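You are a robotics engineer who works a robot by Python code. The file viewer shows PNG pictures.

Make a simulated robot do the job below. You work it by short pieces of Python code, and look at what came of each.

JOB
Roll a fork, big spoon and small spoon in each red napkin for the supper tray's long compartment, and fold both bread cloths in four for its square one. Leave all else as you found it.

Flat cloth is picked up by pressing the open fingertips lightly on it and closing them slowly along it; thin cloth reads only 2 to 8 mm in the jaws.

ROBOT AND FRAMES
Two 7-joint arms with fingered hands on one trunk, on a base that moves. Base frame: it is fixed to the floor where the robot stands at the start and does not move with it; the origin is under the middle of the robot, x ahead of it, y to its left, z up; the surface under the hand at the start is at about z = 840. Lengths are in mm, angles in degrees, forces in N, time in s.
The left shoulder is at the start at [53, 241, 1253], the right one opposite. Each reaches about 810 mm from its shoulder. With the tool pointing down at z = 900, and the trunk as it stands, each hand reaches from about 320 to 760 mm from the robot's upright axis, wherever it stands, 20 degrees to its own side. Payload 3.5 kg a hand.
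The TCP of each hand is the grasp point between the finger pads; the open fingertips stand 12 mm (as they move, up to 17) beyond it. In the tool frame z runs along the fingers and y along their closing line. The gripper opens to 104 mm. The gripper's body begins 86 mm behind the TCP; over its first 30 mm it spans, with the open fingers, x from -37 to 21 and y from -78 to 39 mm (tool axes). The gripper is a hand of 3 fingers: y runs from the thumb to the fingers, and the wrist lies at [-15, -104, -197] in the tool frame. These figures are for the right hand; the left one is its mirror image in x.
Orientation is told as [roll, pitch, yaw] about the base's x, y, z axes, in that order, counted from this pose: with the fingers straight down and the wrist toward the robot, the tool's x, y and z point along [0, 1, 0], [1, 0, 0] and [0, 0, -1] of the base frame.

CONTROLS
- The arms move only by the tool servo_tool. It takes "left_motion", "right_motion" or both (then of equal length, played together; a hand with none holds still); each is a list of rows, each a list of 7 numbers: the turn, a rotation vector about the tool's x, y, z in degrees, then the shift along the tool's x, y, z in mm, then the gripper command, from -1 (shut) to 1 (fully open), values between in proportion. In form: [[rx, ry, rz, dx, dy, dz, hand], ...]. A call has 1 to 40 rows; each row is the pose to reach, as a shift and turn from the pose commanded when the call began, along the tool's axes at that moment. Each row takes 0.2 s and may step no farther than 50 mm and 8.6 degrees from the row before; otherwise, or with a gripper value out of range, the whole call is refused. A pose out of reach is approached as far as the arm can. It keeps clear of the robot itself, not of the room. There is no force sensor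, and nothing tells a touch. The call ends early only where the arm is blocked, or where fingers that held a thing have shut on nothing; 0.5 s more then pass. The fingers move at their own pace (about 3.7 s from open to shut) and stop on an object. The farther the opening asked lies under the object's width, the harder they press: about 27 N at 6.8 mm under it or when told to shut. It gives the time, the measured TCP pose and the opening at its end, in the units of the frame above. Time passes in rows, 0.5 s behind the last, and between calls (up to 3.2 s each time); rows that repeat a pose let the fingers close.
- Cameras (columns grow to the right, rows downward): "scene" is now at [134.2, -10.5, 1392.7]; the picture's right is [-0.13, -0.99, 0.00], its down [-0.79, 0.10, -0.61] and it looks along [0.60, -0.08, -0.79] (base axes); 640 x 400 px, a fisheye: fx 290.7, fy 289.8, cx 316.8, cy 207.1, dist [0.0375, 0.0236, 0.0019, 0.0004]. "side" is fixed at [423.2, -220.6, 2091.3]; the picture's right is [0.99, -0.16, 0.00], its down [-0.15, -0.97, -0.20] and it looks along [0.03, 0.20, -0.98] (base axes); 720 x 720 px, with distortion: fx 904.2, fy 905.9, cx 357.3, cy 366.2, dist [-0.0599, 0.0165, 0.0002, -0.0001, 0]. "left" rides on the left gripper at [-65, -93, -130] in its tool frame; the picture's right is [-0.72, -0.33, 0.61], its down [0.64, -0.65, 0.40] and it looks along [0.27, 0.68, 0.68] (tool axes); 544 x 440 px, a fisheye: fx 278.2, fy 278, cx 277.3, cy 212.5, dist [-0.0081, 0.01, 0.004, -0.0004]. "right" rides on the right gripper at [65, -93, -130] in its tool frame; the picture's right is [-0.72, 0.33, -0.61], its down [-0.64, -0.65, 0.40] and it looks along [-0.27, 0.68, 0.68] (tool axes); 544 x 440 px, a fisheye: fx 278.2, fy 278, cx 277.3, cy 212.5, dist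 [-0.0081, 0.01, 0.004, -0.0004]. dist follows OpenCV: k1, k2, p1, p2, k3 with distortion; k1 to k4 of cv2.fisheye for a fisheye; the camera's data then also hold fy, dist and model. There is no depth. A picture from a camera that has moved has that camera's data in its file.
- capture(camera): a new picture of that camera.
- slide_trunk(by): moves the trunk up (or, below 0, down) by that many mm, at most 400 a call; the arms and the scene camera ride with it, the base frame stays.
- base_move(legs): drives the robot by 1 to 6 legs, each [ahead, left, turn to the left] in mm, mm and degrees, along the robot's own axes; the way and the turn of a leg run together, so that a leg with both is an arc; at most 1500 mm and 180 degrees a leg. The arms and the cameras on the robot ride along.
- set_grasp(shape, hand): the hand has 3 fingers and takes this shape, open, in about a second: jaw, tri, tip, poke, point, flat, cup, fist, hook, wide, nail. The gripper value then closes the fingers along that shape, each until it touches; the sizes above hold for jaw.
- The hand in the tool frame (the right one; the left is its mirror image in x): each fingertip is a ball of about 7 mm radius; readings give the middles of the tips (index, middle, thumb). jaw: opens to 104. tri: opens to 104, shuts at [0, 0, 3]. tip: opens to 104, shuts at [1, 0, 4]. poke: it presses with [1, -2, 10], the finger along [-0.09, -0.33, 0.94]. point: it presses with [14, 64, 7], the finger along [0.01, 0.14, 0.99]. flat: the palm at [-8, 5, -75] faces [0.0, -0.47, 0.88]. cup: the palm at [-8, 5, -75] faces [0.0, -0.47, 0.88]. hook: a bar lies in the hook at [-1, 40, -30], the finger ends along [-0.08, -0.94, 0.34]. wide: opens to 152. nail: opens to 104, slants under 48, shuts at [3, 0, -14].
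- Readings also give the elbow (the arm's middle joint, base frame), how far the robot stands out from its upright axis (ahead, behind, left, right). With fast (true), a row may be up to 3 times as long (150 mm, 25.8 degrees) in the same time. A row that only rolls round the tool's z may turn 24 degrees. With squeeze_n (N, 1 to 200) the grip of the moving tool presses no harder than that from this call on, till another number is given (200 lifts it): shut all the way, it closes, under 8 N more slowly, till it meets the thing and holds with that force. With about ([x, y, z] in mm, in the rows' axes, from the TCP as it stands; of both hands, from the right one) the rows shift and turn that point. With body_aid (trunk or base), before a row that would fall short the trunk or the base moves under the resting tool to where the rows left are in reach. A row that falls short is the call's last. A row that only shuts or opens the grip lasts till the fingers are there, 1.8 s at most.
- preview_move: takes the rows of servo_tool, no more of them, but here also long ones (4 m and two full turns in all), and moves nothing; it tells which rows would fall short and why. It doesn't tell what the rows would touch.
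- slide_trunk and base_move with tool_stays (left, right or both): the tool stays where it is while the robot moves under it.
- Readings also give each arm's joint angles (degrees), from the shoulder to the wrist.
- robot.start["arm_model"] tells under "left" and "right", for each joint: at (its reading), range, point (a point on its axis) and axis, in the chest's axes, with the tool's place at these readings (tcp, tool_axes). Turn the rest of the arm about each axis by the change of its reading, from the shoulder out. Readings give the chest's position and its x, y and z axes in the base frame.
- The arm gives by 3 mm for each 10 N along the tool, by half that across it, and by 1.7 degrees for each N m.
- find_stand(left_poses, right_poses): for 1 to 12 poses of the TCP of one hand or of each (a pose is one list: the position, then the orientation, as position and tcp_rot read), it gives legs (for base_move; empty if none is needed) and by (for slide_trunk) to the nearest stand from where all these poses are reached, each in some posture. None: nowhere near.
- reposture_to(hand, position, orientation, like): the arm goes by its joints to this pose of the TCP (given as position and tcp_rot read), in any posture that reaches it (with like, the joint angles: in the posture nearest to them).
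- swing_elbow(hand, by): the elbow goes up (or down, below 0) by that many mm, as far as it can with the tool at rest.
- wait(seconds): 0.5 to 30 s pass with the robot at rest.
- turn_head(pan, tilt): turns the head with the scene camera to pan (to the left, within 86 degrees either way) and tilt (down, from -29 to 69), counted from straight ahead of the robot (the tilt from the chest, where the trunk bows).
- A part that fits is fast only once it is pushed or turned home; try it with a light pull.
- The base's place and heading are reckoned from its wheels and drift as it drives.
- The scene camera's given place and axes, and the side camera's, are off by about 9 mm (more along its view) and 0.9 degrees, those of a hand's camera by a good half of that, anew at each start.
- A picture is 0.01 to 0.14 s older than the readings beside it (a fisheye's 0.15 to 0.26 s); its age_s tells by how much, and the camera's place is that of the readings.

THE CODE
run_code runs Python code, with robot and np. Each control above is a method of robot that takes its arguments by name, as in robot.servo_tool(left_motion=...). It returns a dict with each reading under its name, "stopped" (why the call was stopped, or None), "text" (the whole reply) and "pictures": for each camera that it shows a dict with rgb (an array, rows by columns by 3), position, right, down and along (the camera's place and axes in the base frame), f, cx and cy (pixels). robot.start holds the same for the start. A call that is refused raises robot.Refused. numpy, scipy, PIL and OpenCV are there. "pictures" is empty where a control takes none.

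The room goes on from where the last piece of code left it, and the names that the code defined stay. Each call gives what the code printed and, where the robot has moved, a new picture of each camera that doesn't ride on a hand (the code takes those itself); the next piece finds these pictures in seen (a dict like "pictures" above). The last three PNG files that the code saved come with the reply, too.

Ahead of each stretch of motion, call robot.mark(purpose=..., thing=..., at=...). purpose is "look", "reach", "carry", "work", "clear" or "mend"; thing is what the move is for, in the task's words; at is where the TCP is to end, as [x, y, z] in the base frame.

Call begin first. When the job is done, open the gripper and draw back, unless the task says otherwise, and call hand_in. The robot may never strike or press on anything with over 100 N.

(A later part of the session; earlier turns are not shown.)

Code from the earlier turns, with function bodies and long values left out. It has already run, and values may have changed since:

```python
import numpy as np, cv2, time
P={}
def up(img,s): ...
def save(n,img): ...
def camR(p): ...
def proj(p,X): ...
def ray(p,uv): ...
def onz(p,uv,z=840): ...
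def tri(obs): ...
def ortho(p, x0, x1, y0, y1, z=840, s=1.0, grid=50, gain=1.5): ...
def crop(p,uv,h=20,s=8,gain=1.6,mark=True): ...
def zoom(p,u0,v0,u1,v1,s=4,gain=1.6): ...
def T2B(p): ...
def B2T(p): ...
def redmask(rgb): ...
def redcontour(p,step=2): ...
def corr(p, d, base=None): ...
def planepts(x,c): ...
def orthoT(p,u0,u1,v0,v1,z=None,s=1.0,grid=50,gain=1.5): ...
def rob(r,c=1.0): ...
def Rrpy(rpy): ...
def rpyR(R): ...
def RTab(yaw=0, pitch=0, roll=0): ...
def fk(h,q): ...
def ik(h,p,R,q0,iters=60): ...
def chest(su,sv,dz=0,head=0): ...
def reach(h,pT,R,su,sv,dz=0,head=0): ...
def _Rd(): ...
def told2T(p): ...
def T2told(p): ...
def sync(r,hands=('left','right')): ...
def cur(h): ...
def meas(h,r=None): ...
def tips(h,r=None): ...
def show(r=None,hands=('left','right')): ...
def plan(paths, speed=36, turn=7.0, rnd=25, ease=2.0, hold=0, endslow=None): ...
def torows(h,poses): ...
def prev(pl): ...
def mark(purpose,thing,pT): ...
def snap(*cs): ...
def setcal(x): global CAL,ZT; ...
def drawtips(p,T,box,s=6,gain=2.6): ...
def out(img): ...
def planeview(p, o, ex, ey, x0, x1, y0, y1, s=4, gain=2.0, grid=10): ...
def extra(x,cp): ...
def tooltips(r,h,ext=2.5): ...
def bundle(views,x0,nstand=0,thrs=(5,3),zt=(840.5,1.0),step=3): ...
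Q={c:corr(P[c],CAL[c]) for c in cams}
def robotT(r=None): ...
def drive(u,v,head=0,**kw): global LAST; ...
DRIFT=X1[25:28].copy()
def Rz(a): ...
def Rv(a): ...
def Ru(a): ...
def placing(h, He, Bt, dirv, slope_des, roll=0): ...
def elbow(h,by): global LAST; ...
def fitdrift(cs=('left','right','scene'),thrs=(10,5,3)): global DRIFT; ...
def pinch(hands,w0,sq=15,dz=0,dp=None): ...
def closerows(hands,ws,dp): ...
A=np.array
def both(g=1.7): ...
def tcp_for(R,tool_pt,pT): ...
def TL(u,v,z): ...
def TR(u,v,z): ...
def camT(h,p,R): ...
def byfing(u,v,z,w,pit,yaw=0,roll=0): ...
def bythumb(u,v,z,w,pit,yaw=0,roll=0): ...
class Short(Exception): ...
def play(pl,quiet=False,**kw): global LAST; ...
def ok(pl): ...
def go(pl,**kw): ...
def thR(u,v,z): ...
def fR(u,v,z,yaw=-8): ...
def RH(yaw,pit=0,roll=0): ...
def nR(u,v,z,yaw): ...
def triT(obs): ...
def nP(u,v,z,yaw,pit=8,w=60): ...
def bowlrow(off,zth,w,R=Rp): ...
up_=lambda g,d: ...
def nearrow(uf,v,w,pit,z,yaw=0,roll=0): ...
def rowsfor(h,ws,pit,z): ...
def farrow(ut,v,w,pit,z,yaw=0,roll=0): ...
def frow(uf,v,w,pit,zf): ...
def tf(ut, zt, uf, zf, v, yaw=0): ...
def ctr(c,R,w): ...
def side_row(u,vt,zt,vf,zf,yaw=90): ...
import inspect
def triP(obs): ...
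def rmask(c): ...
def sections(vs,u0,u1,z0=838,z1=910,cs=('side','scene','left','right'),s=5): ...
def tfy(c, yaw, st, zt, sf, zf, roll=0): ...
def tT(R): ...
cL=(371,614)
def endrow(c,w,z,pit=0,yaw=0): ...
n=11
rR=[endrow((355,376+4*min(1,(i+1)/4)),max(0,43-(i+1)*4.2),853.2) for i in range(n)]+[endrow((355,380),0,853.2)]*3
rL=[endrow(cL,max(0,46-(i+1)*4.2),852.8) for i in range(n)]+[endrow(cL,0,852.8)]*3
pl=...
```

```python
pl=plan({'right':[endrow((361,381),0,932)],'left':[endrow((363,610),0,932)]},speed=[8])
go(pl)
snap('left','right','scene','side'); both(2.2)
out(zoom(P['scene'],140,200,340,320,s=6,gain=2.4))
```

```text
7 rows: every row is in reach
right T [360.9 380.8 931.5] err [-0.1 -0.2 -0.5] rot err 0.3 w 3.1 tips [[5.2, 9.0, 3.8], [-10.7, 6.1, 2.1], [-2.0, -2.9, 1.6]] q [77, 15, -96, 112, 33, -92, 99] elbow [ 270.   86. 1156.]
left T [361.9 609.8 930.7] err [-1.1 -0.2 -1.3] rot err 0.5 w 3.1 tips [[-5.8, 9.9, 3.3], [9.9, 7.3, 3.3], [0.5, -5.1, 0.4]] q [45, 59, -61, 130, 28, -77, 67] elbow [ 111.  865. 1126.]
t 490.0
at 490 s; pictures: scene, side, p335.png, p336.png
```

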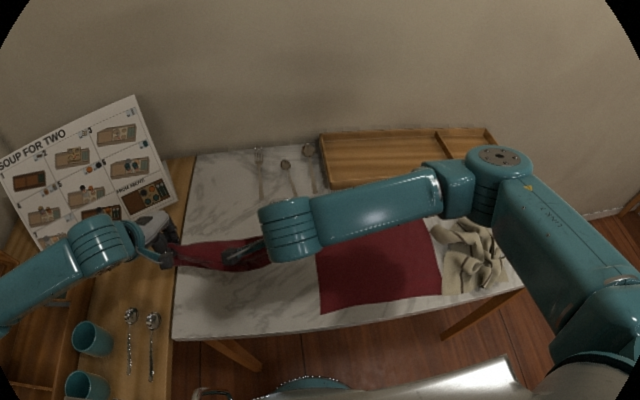

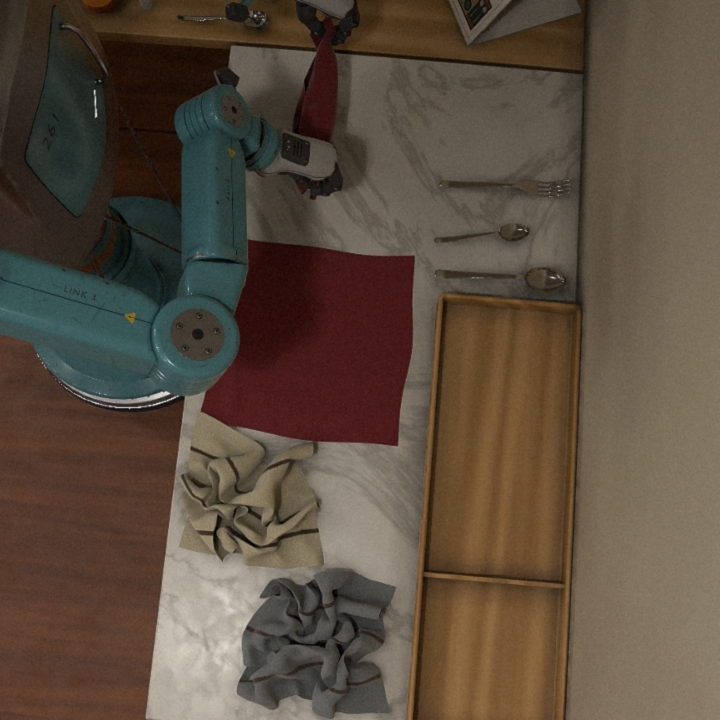

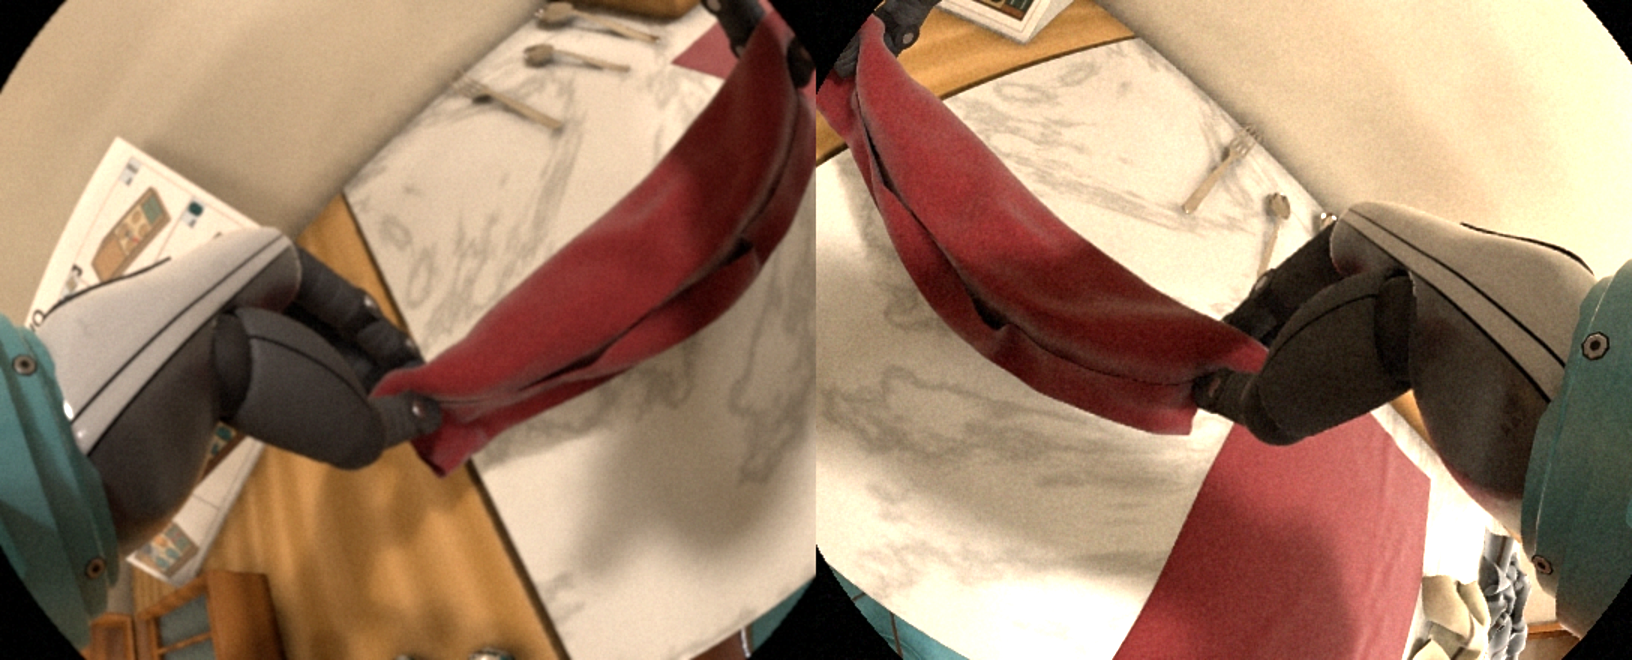

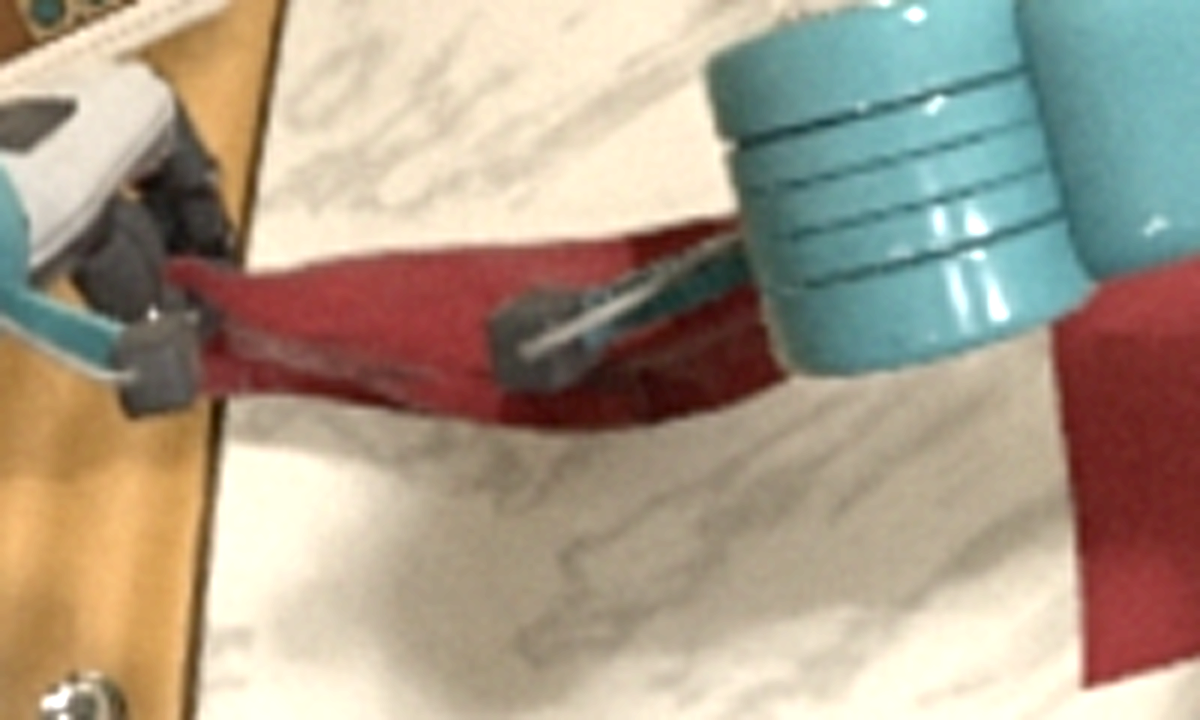

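```python
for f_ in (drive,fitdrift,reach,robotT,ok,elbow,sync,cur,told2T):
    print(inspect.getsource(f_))
for su,sv in [(58,75),(45,75),(30,75)]:
    print(su,sv,[reach(h,A([u,sv+dv,z]),RTab(0,pit,0),su,sv,0) for h,dv in (('left',114.5),('right',-114.5)) for u,z,pit in [(700,900,0),(680,862,0),(700,862,-15)]])
out(P['scene']['rgb'])
```

```text
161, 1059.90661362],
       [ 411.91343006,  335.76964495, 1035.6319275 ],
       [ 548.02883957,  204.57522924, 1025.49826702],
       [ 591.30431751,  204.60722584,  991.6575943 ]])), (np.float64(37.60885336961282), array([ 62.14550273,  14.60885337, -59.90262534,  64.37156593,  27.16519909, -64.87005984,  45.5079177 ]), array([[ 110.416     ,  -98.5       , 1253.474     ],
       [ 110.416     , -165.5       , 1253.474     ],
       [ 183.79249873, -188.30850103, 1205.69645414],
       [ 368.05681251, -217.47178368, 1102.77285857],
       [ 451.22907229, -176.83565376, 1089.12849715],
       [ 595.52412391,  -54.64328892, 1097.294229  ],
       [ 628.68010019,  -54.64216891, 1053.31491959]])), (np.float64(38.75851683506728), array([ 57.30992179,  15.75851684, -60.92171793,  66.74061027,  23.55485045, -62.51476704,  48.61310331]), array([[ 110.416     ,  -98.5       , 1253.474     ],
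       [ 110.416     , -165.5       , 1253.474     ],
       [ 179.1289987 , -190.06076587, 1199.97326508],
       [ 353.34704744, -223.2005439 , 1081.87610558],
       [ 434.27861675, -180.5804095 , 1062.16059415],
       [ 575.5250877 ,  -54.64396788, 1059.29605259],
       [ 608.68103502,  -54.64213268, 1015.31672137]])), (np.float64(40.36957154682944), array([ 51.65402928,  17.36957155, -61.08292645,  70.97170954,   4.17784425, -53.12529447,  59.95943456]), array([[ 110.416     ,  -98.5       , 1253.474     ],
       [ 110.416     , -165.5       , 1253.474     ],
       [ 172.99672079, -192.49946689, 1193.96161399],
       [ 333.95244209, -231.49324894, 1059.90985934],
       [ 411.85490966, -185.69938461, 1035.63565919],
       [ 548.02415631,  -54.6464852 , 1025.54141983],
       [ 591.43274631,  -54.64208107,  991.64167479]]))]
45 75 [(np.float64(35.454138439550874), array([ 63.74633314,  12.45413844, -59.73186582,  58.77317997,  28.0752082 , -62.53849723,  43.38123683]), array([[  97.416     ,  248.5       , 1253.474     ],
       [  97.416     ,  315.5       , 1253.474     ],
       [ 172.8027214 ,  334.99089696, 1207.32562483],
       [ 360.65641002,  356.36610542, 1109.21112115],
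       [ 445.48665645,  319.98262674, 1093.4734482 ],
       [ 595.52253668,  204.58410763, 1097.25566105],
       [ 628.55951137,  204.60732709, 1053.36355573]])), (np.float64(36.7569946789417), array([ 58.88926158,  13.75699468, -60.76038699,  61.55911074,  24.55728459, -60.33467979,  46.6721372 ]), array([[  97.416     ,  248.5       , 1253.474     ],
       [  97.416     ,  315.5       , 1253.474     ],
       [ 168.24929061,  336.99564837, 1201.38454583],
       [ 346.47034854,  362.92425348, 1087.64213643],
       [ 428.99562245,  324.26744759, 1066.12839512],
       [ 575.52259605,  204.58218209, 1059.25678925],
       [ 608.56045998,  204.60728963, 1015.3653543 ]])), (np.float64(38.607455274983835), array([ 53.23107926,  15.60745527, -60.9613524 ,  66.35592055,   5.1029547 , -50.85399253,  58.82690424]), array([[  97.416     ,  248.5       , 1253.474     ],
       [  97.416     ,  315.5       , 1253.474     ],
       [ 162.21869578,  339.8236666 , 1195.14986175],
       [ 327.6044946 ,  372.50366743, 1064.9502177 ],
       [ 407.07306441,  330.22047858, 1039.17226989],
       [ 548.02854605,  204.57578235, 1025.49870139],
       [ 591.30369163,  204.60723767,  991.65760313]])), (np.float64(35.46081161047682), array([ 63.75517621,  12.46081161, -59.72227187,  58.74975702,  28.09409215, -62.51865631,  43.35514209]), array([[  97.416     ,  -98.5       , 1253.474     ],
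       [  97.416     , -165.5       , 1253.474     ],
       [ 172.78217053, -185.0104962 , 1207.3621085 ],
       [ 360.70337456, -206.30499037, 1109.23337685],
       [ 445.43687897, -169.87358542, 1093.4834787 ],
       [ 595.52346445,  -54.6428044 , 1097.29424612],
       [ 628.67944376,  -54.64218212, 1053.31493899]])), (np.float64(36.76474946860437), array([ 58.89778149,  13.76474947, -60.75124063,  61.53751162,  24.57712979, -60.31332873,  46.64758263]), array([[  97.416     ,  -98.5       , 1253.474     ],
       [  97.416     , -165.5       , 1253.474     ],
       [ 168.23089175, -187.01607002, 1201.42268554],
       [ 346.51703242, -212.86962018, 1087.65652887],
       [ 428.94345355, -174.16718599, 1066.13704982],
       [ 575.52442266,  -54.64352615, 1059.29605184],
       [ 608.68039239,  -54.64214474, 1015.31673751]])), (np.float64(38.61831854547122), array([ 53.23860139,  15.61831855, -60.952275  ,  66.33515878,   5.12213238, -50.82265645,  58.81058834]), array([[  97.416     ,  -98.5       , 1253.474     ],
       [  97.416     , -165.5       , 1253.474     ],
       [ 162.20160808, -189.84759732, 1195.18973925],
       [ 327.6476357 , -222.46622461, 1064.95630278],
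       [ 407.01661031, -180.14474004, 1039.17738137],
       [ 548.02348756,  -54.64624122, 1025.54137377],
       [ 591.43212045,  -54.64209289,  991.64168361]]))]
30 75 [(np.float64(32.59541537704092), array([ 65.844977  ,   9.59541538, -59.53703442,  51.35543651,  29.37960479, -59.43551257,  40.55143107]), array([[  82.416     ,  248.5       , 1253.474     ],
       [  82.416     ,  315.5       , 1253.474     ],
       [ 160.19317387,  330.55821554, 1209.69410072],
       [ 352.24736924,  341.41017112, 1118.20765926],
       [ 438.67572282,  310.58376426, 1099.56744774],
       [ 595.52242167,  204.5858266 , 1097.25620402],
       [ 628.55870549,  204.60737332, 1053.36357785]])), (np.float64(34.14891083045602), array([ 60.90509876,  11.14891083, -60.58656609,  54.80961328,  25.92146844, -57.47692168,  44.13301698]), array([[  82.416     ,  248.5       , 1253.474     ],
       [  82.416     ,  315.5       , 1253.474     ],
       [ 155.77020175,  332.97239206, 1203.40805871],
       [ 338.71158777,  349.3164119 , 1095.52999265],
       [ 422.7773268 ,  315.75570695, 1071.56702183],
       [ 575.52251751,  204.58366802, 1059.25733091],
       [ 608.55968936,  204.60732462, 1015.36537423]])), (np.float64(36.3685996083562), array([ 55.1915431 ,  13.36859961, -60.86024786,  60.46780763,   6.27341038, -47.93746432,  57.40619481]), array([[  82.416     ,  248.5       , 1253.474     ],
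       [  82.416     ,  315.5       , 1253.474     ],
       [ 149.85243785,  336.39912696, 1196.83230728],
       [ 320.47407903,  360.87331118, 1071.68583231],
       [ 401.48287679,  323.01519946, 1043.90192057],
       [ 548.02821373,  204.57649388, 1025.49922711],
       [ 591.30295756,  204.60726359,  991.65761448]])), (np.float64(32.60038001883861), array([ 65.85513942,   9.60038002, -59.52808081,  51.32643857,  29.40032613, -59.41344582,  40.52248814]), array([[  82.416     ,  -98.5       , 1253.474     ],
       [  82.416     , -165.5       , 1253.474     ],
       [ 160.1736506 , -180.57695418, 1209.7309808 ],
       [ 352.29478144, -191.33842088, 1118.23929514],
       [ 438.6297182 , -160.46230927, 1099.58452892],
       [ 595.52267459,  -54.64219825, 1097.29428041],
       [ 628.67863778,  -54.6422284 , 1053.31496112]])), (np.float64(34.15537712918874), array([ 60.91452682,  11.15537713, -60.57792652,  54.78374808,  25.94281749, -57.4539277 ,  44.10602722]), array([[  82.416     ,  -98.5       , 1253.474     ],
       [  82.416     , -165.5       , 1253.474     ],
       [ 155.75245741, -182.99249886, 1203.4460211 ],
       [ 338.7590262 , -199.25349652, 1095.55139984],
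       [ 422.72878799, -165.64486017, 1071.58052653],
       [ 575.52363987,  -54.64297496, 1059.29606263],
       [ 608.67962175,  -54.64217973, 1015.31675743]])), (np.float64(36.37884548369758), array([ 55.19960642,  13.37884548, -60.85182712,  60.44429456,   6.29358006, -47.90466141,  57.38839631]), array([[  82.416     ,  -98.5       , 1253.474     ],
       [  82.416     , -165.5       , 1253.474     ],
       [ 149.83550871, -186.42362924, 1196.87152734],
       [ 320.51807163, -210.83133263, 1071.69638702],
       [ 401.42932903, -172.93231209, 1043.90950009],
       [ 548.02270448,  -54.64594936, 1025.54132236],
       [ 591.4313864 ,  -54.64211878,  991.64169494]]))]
at 490 s; pictures: p337.png
```

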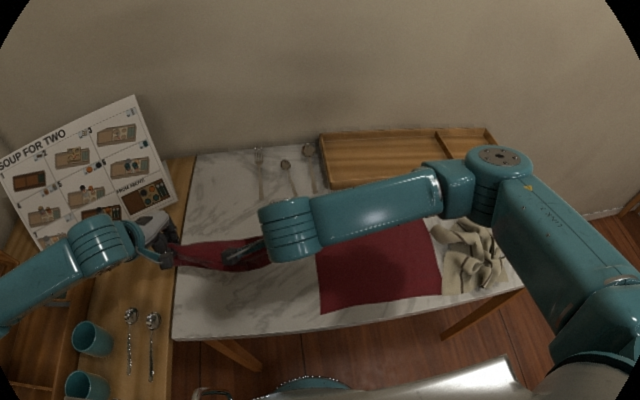

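```python
print(DRIFT, robotT())
```

```text
[-1.47315811 -3.38371683  0.21860197] (np.float64(-62.80441930088671), np.float64(380.741374457422), np.float64(-0.18139803033755086))
at 490 s; pictures: none, as the robot has not moved
```

```python
mark('carry','first rolled napkin',(690,-42,865))
pl=plan({'right':[endrow((500,266.5),0,948)],'left':[endrow((500,495.5),0,948)]},speed=[20],ease=3)
go(pl)
drive(32,72,0)
fitdrift(('left','right','scene'))
print(robotT(),cur('left')[0],cur('right')[0])
both(2.0)
out(orthoT(Q['side'],420,780,-350,350,z=848,s=2,grid=50,gain=2))
```

```text
13 rows: every row is in reach
right T [500.1 266.2 947.1] err [ 0.1 -0.3 -0.9] rot err 0.3 w 3.1 tips [[5.2, 9.0, 3.8], [-10.7, 6.1, 2.1], [-2.0, -2.9, 1.6]] q [83, 30, -93, 94, 42, -68, 75] elbow [ 255.   12. 1191.]
left T [498.8 495.1 948.6] err [-1.2 -0.4  0.6] rot err 0.5 w 3.1 tips [[-5.8, 9.9, 3.3], [9.9, 7.3, 3.3], [0.5, -5.1, 0.4]] q [61, 27, -63, 96, 29, -80, 58] elbow [ 227.  734. 1106.]
t 493.1
leg [  95.3 -308.6] 0.2
left T [590.8 188.3 948.1] err [0. 0. 0.] rot err 0.0 w 3.1 tips [[-5.8, 9.9, 3.3], [9.9, 7.3, 3.3], [0.5, -5.1, 0.4]] q [61, 27, -63, 95, 29, -80, 58] elbow [ 318.  427. 1106.]
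right T [593.1 -40.2 947.1] err [0. 0. 0.] rot err 0.0 w 3.1 tips [[5.2, 9.0, 3.8], [-10.7, 6.1, 2.1], [-2.0, -2.9, 1.6]] q [83, 30, -93, 94, 42, -68, 75] elbow [ 350. -294. 1191.]
t 514.5
robot [28.9 76.1  0.3]
drift [-0.13 -3.55 -0.19] rms 0.55 {'left': 73, 'right': 53, 'scene': 194}
(np.float64(29.311203153176127), np.float64(79.07789240809839), np.float64(-0.09494270450974973)) [592.05072861 187.17375954 948.1       ] [592.63790295 -41.36732041 947.1       ]
at 515 s; pictures: scene, side, p338.png, p339.png
```

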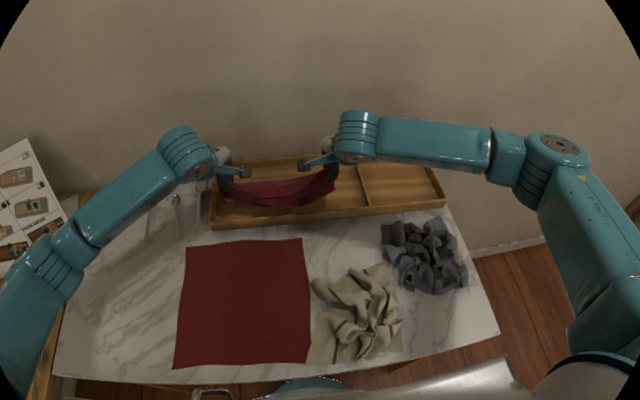

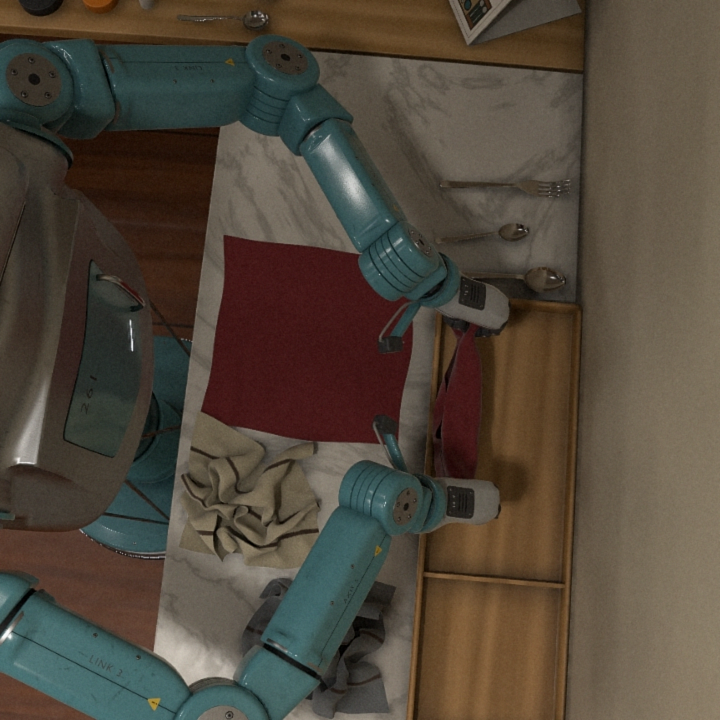

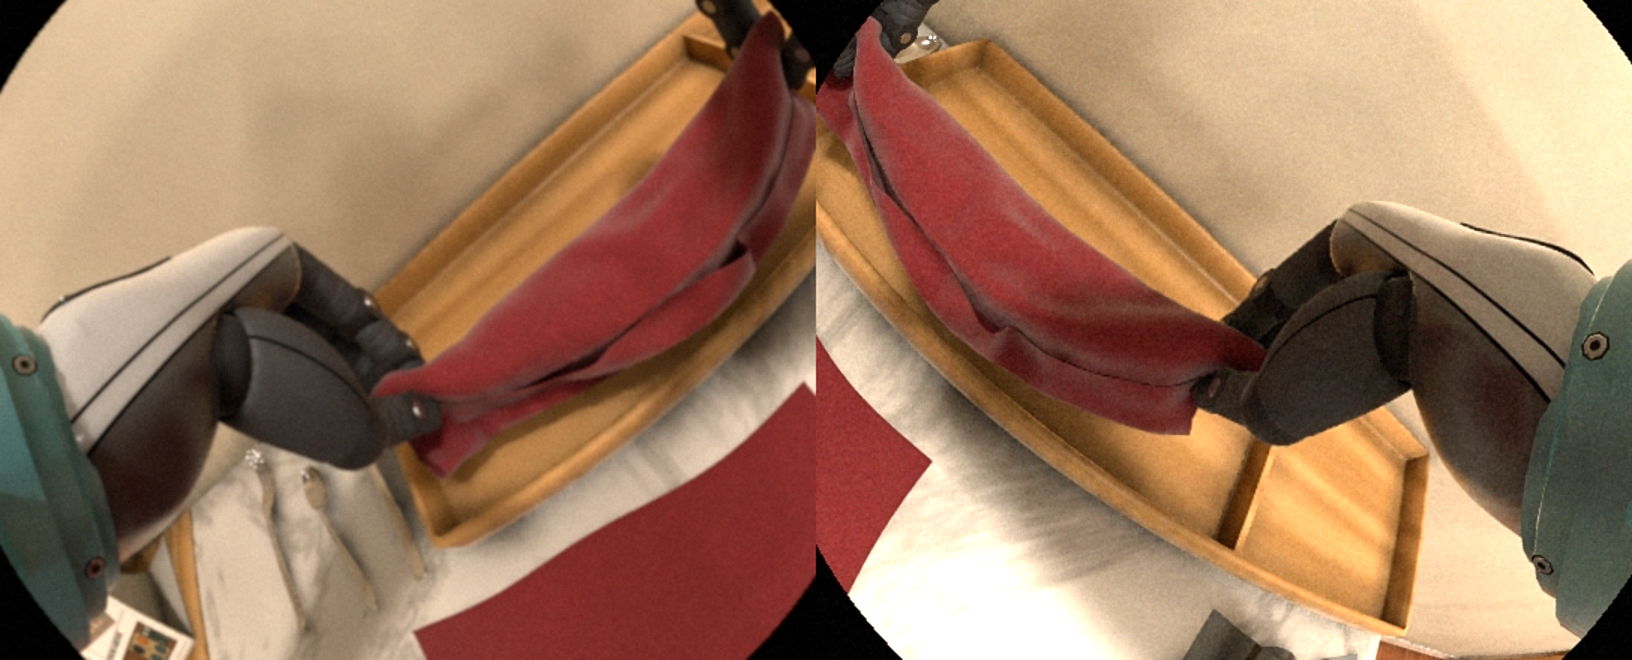

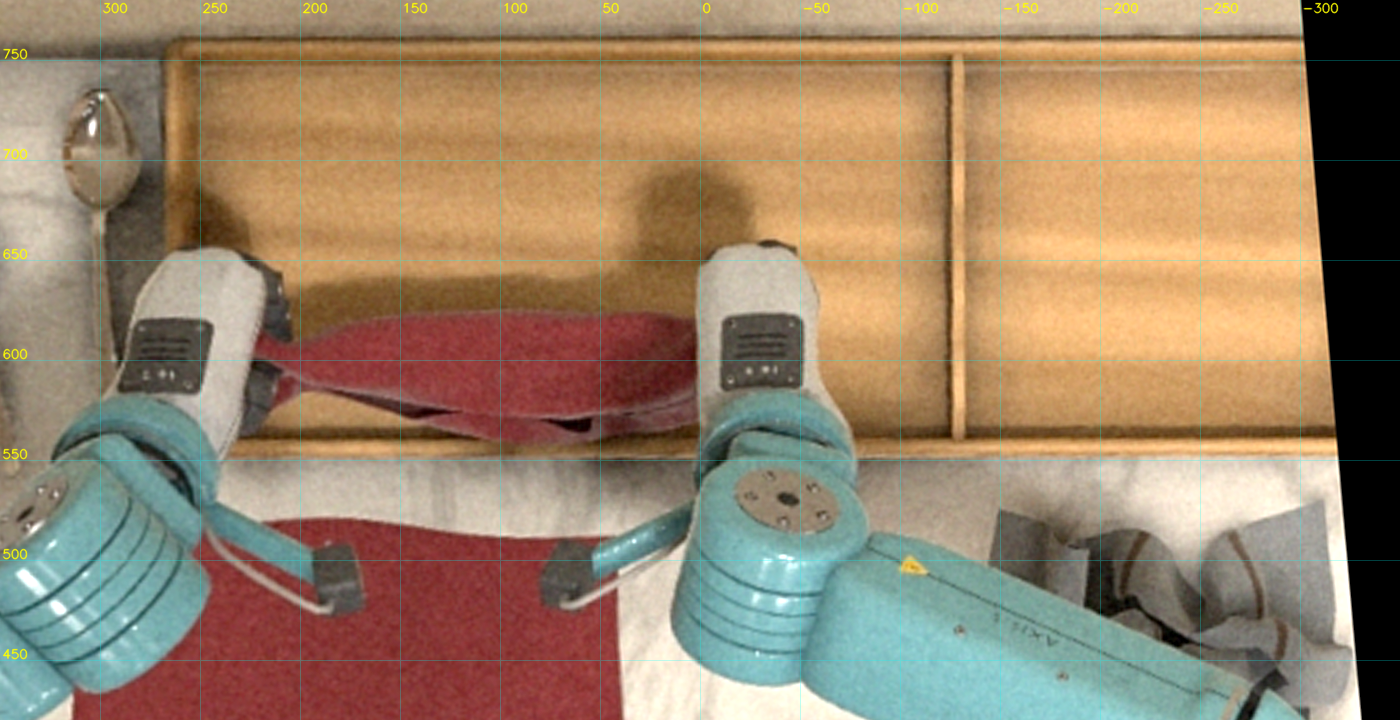

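```python
ims=[]
for z in (844,850):
    ims.append(np.hstack([orthoT(Q[c],690,770,-170,-90,z=z,s=4,grid=20,gain=2.2) for c in ('side','left','scene')]+[orthoT(Q[c],690,770,200,280,z=z,s=4,grid=20,gain=2.2) for c in ('side','right')]))
out(np.vstack(ims))
out(zoom(P['scene'],190,150,360,240,s=7,gain=2.4))
out(sections([0,50,100,150],530,670,z0=880,z1=970))
```

```text
at 515 s; pictures: p340.png, p341.png, p342.png
```

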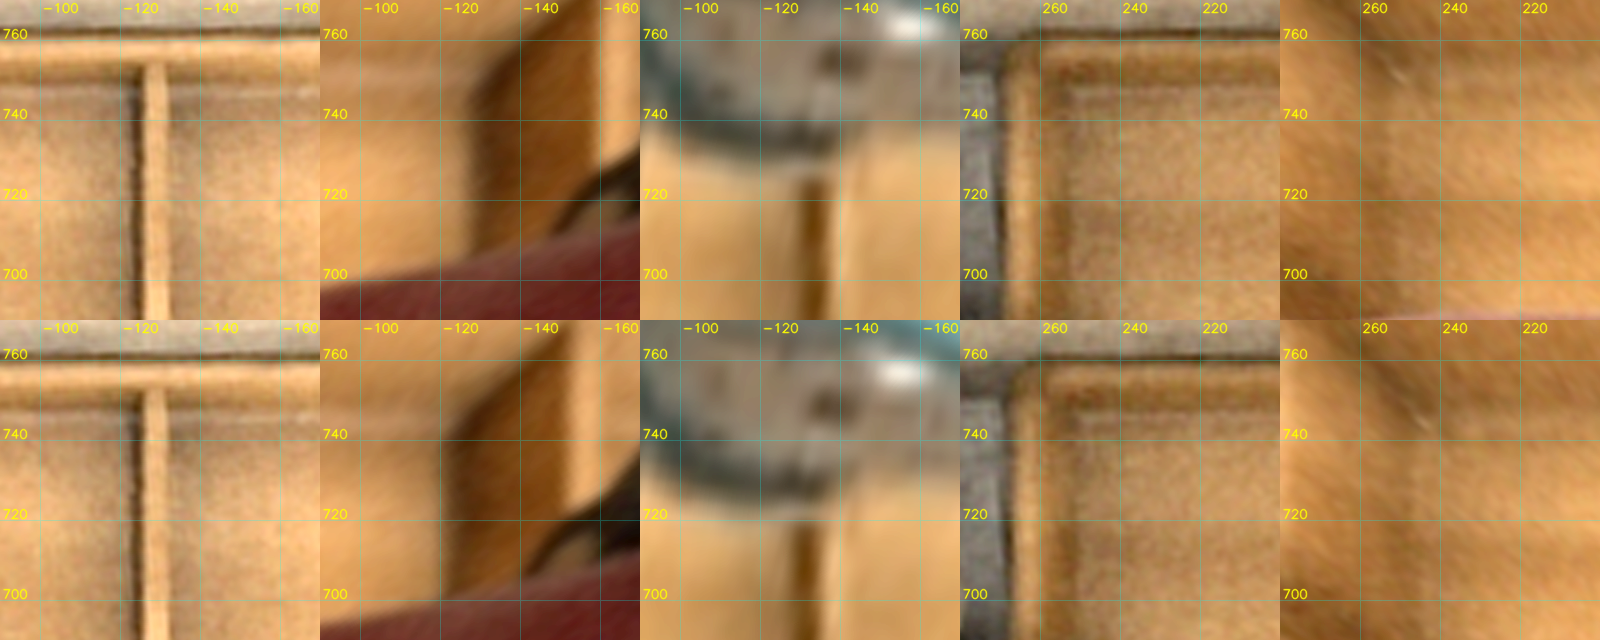

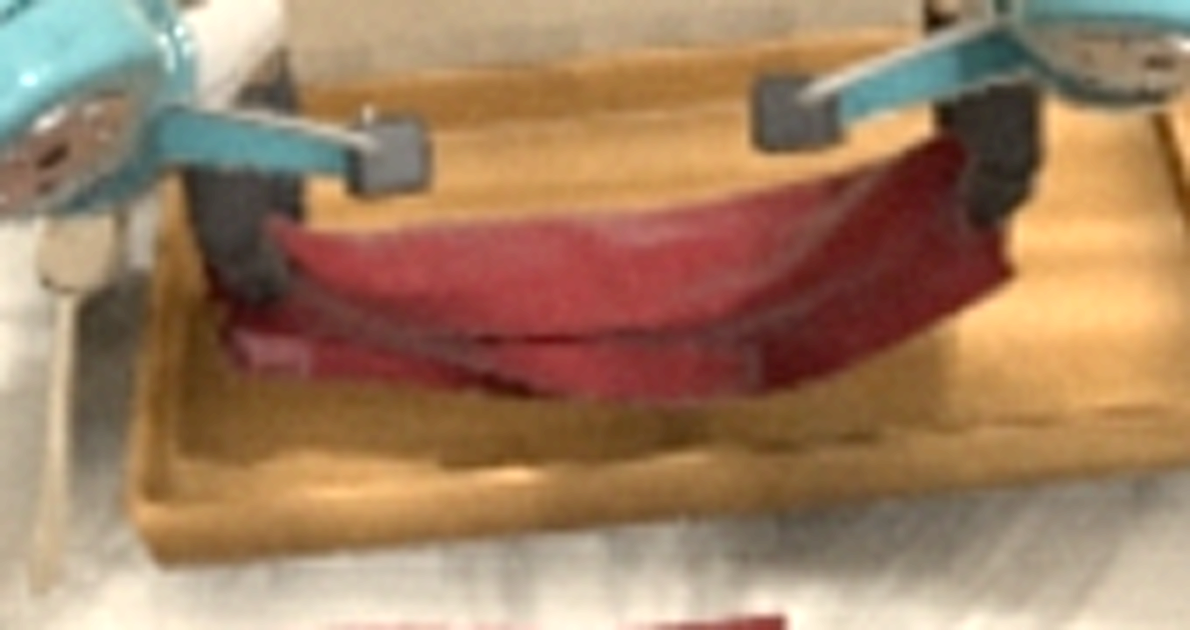

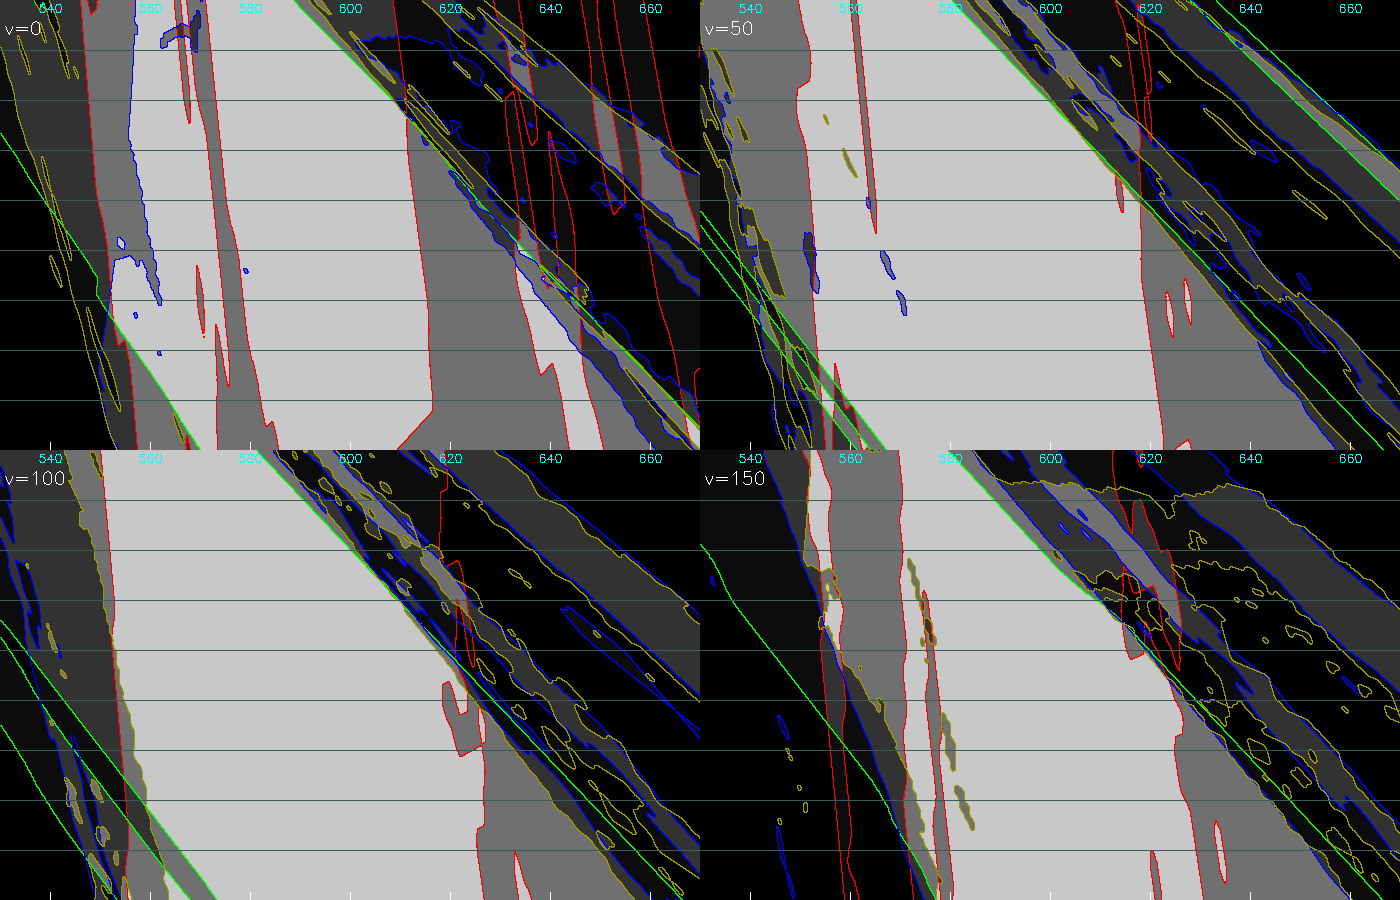

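```python
vL,vR=180,-48.7
way=[(700,935,-18),(716,900,-20),(706,888,-21),(690,877,-24),(672,863,-28)]
pl=plan({'left':[endrow((u,vL),0,z,p_) for u,z,p_ in way],'right':[endrow((u,vR),0,z,p_) for u,z,p_ in way]},speed=[20,12,7,7,7],ease=2)
mark('carry','first rolled napkin',(672,vR,863))
go(pl)
snap('left','right','scene','side'); both(2.0)
out(orthoT(Q['side'],540,780,-150,280,z=860,s=3,grid=50,gain=2))
```

```text
19 rows: every row is in reach
left T [671.5 181.4 863. ] err [-0.5  1.4  0. ] rot err 0.3 w 3.1 tips [[-5.3, 9.8, 4.1], [9.9, 7.3, 3.3], [0.5, -5.1, 0.4]] q [48, 19, -66, 74, -17, -49, 78] elbow [ 290.  388. 1045.]
right T [672.  -46.8 863.8] err [0.  1.9 0.8] rot err 0.2 w 3.1 tips [[5.2, 9.0, 3.8], [-10.7, 6.1, 2.1], [-2.0, -2.9, 1.6]] q [65, 23, -94, 75, -9, -52, 99] elbow [ 326. -261. 1103.]
t 519.2
at 519 s; pictures: scene, side, p343.png, p344.png
```

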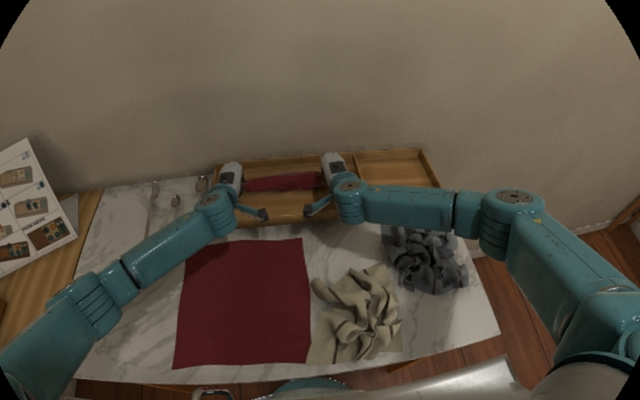

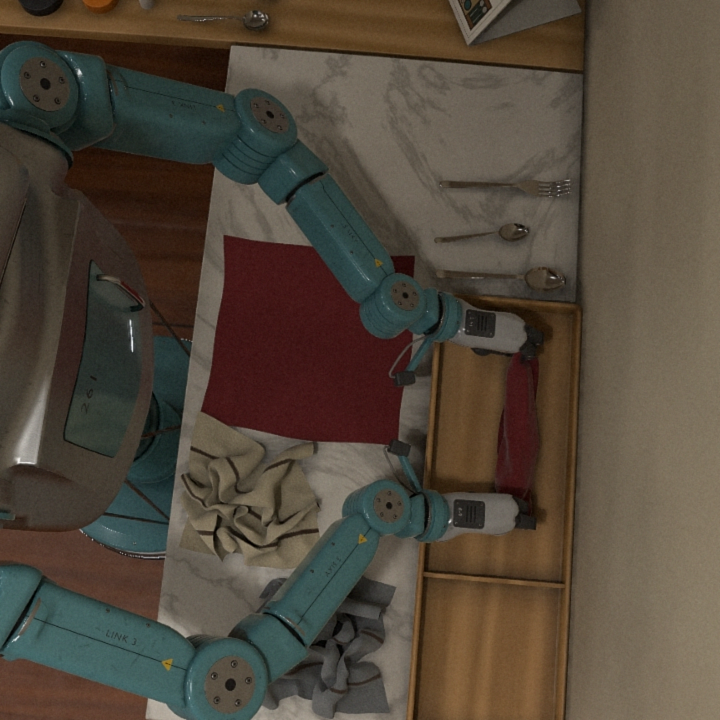

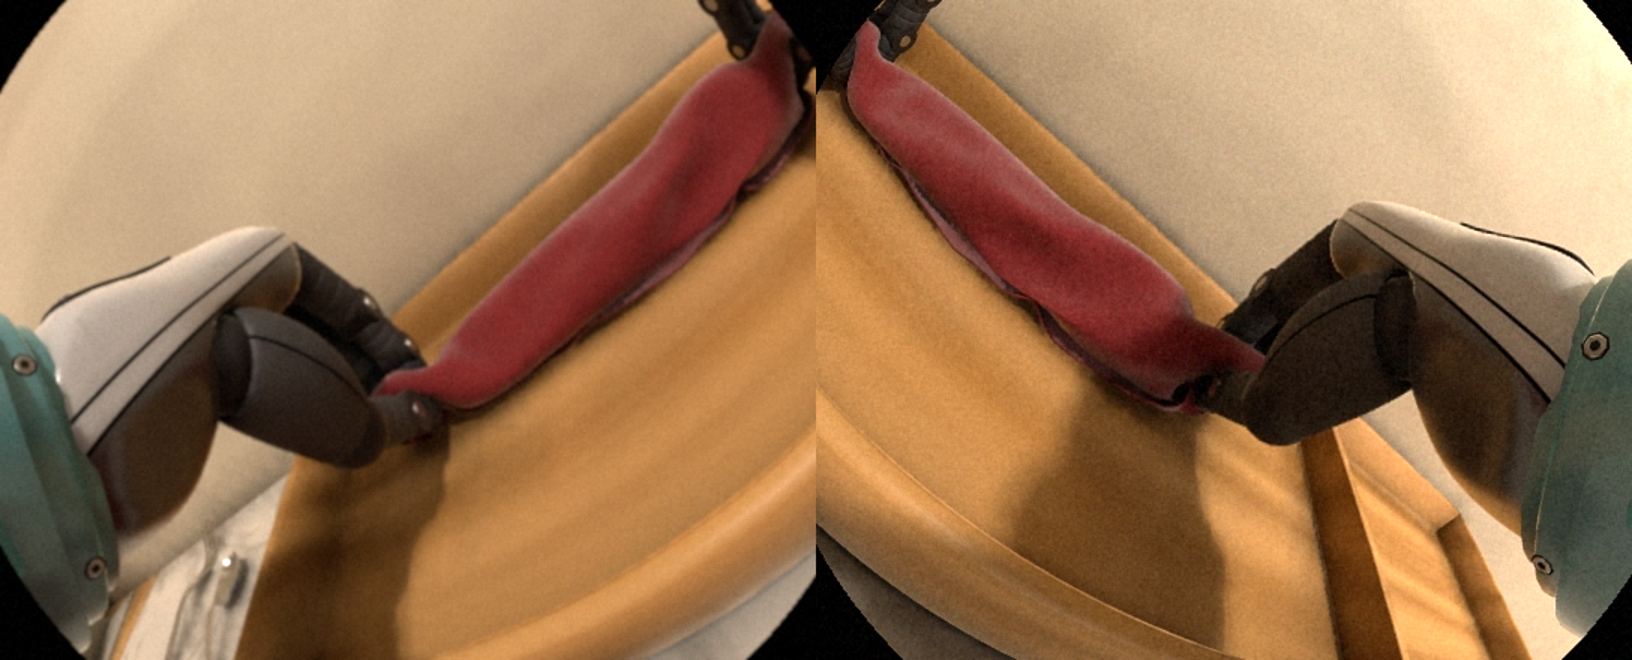

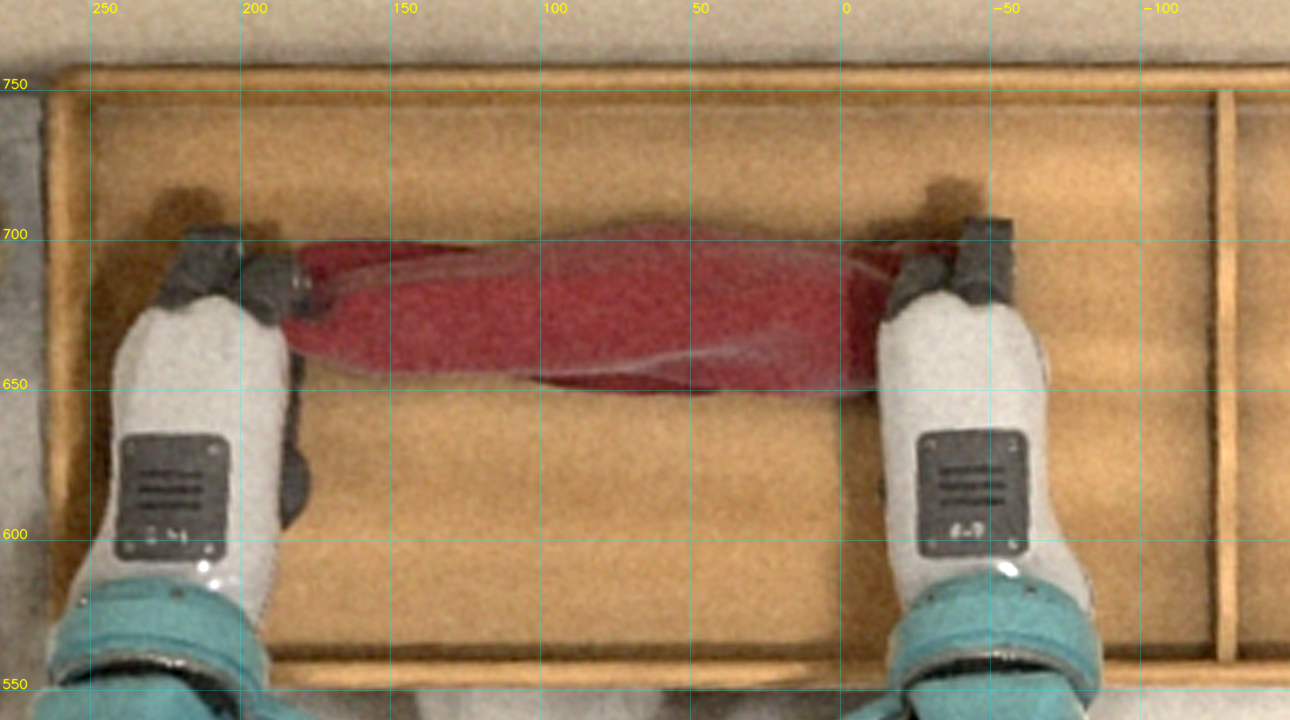

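```python
out(zoom(P['right'],130,170,320,300,s=7,gain=2.8))
```

```text
at 519 s; pictures: p345.png
```

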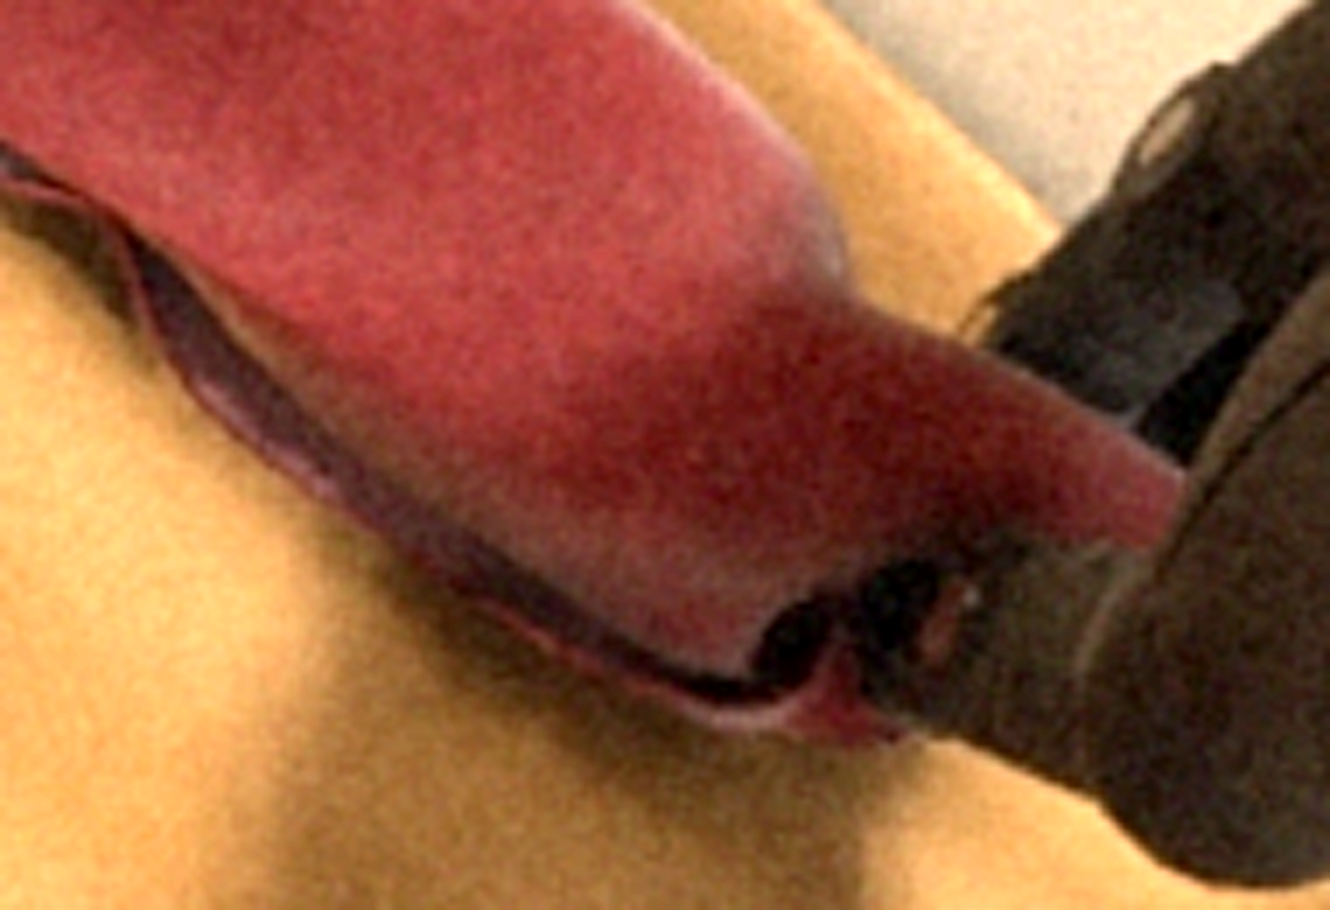

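```python
pR,RR,_=cur('right'); pL,RL,_=cur('left')
zR=tT(RR)[:,2]
mark('clear','first rolled napkin',(600,-70,960))
pl=plan({'right':[(pR+A([0,-1,2]),RR,20),(pR+A([0,-10,3])-25*zR,RR,28),((590,-70,965),RTab(0,-10,0),28)],
         'left':[(pL+A([0,1,2]),RL,20),(pL+A([0,10,3])-25*zR,RL,28),((590,205,965),RTab(0,-10,0),28)]},speed=[4,10,25])
go(pl)
snap('left','right','scene','side'); both(2.0)
out(orthoT(Q['side'],540,780,-150,280,z=860,s=3,grid=50,gain=2))
```

```text
13 rows: every row is in reach
right T [589.8 -67.7 965.4] err [-0.2  2.3  0.4] rot err 0.2 w 29.1 tips [[6.3, 20.7, 3.9], [-10.7, 20.8, 3.1], [-0.1, -22.0, 2.8]] q [80, 38, -91, 105, 28, -70, 80] elbow [ 326. -329. 1183.]
left T [589.7 206.1 964.8] err [-0.3  1.1 -0.2] rot err 0.1 w 29.1 tips [[-6.4, 21.4, 4.3], [10.6, 21.0, 3.6], [0.3, -22.3, 2.9]] q [56, 32, -61, 105, 19, -79, 61] elbow [ 299.  451. 1093.]
t 523.3
at 523 s; pictures: scene, side, p346.png, p347.png
```

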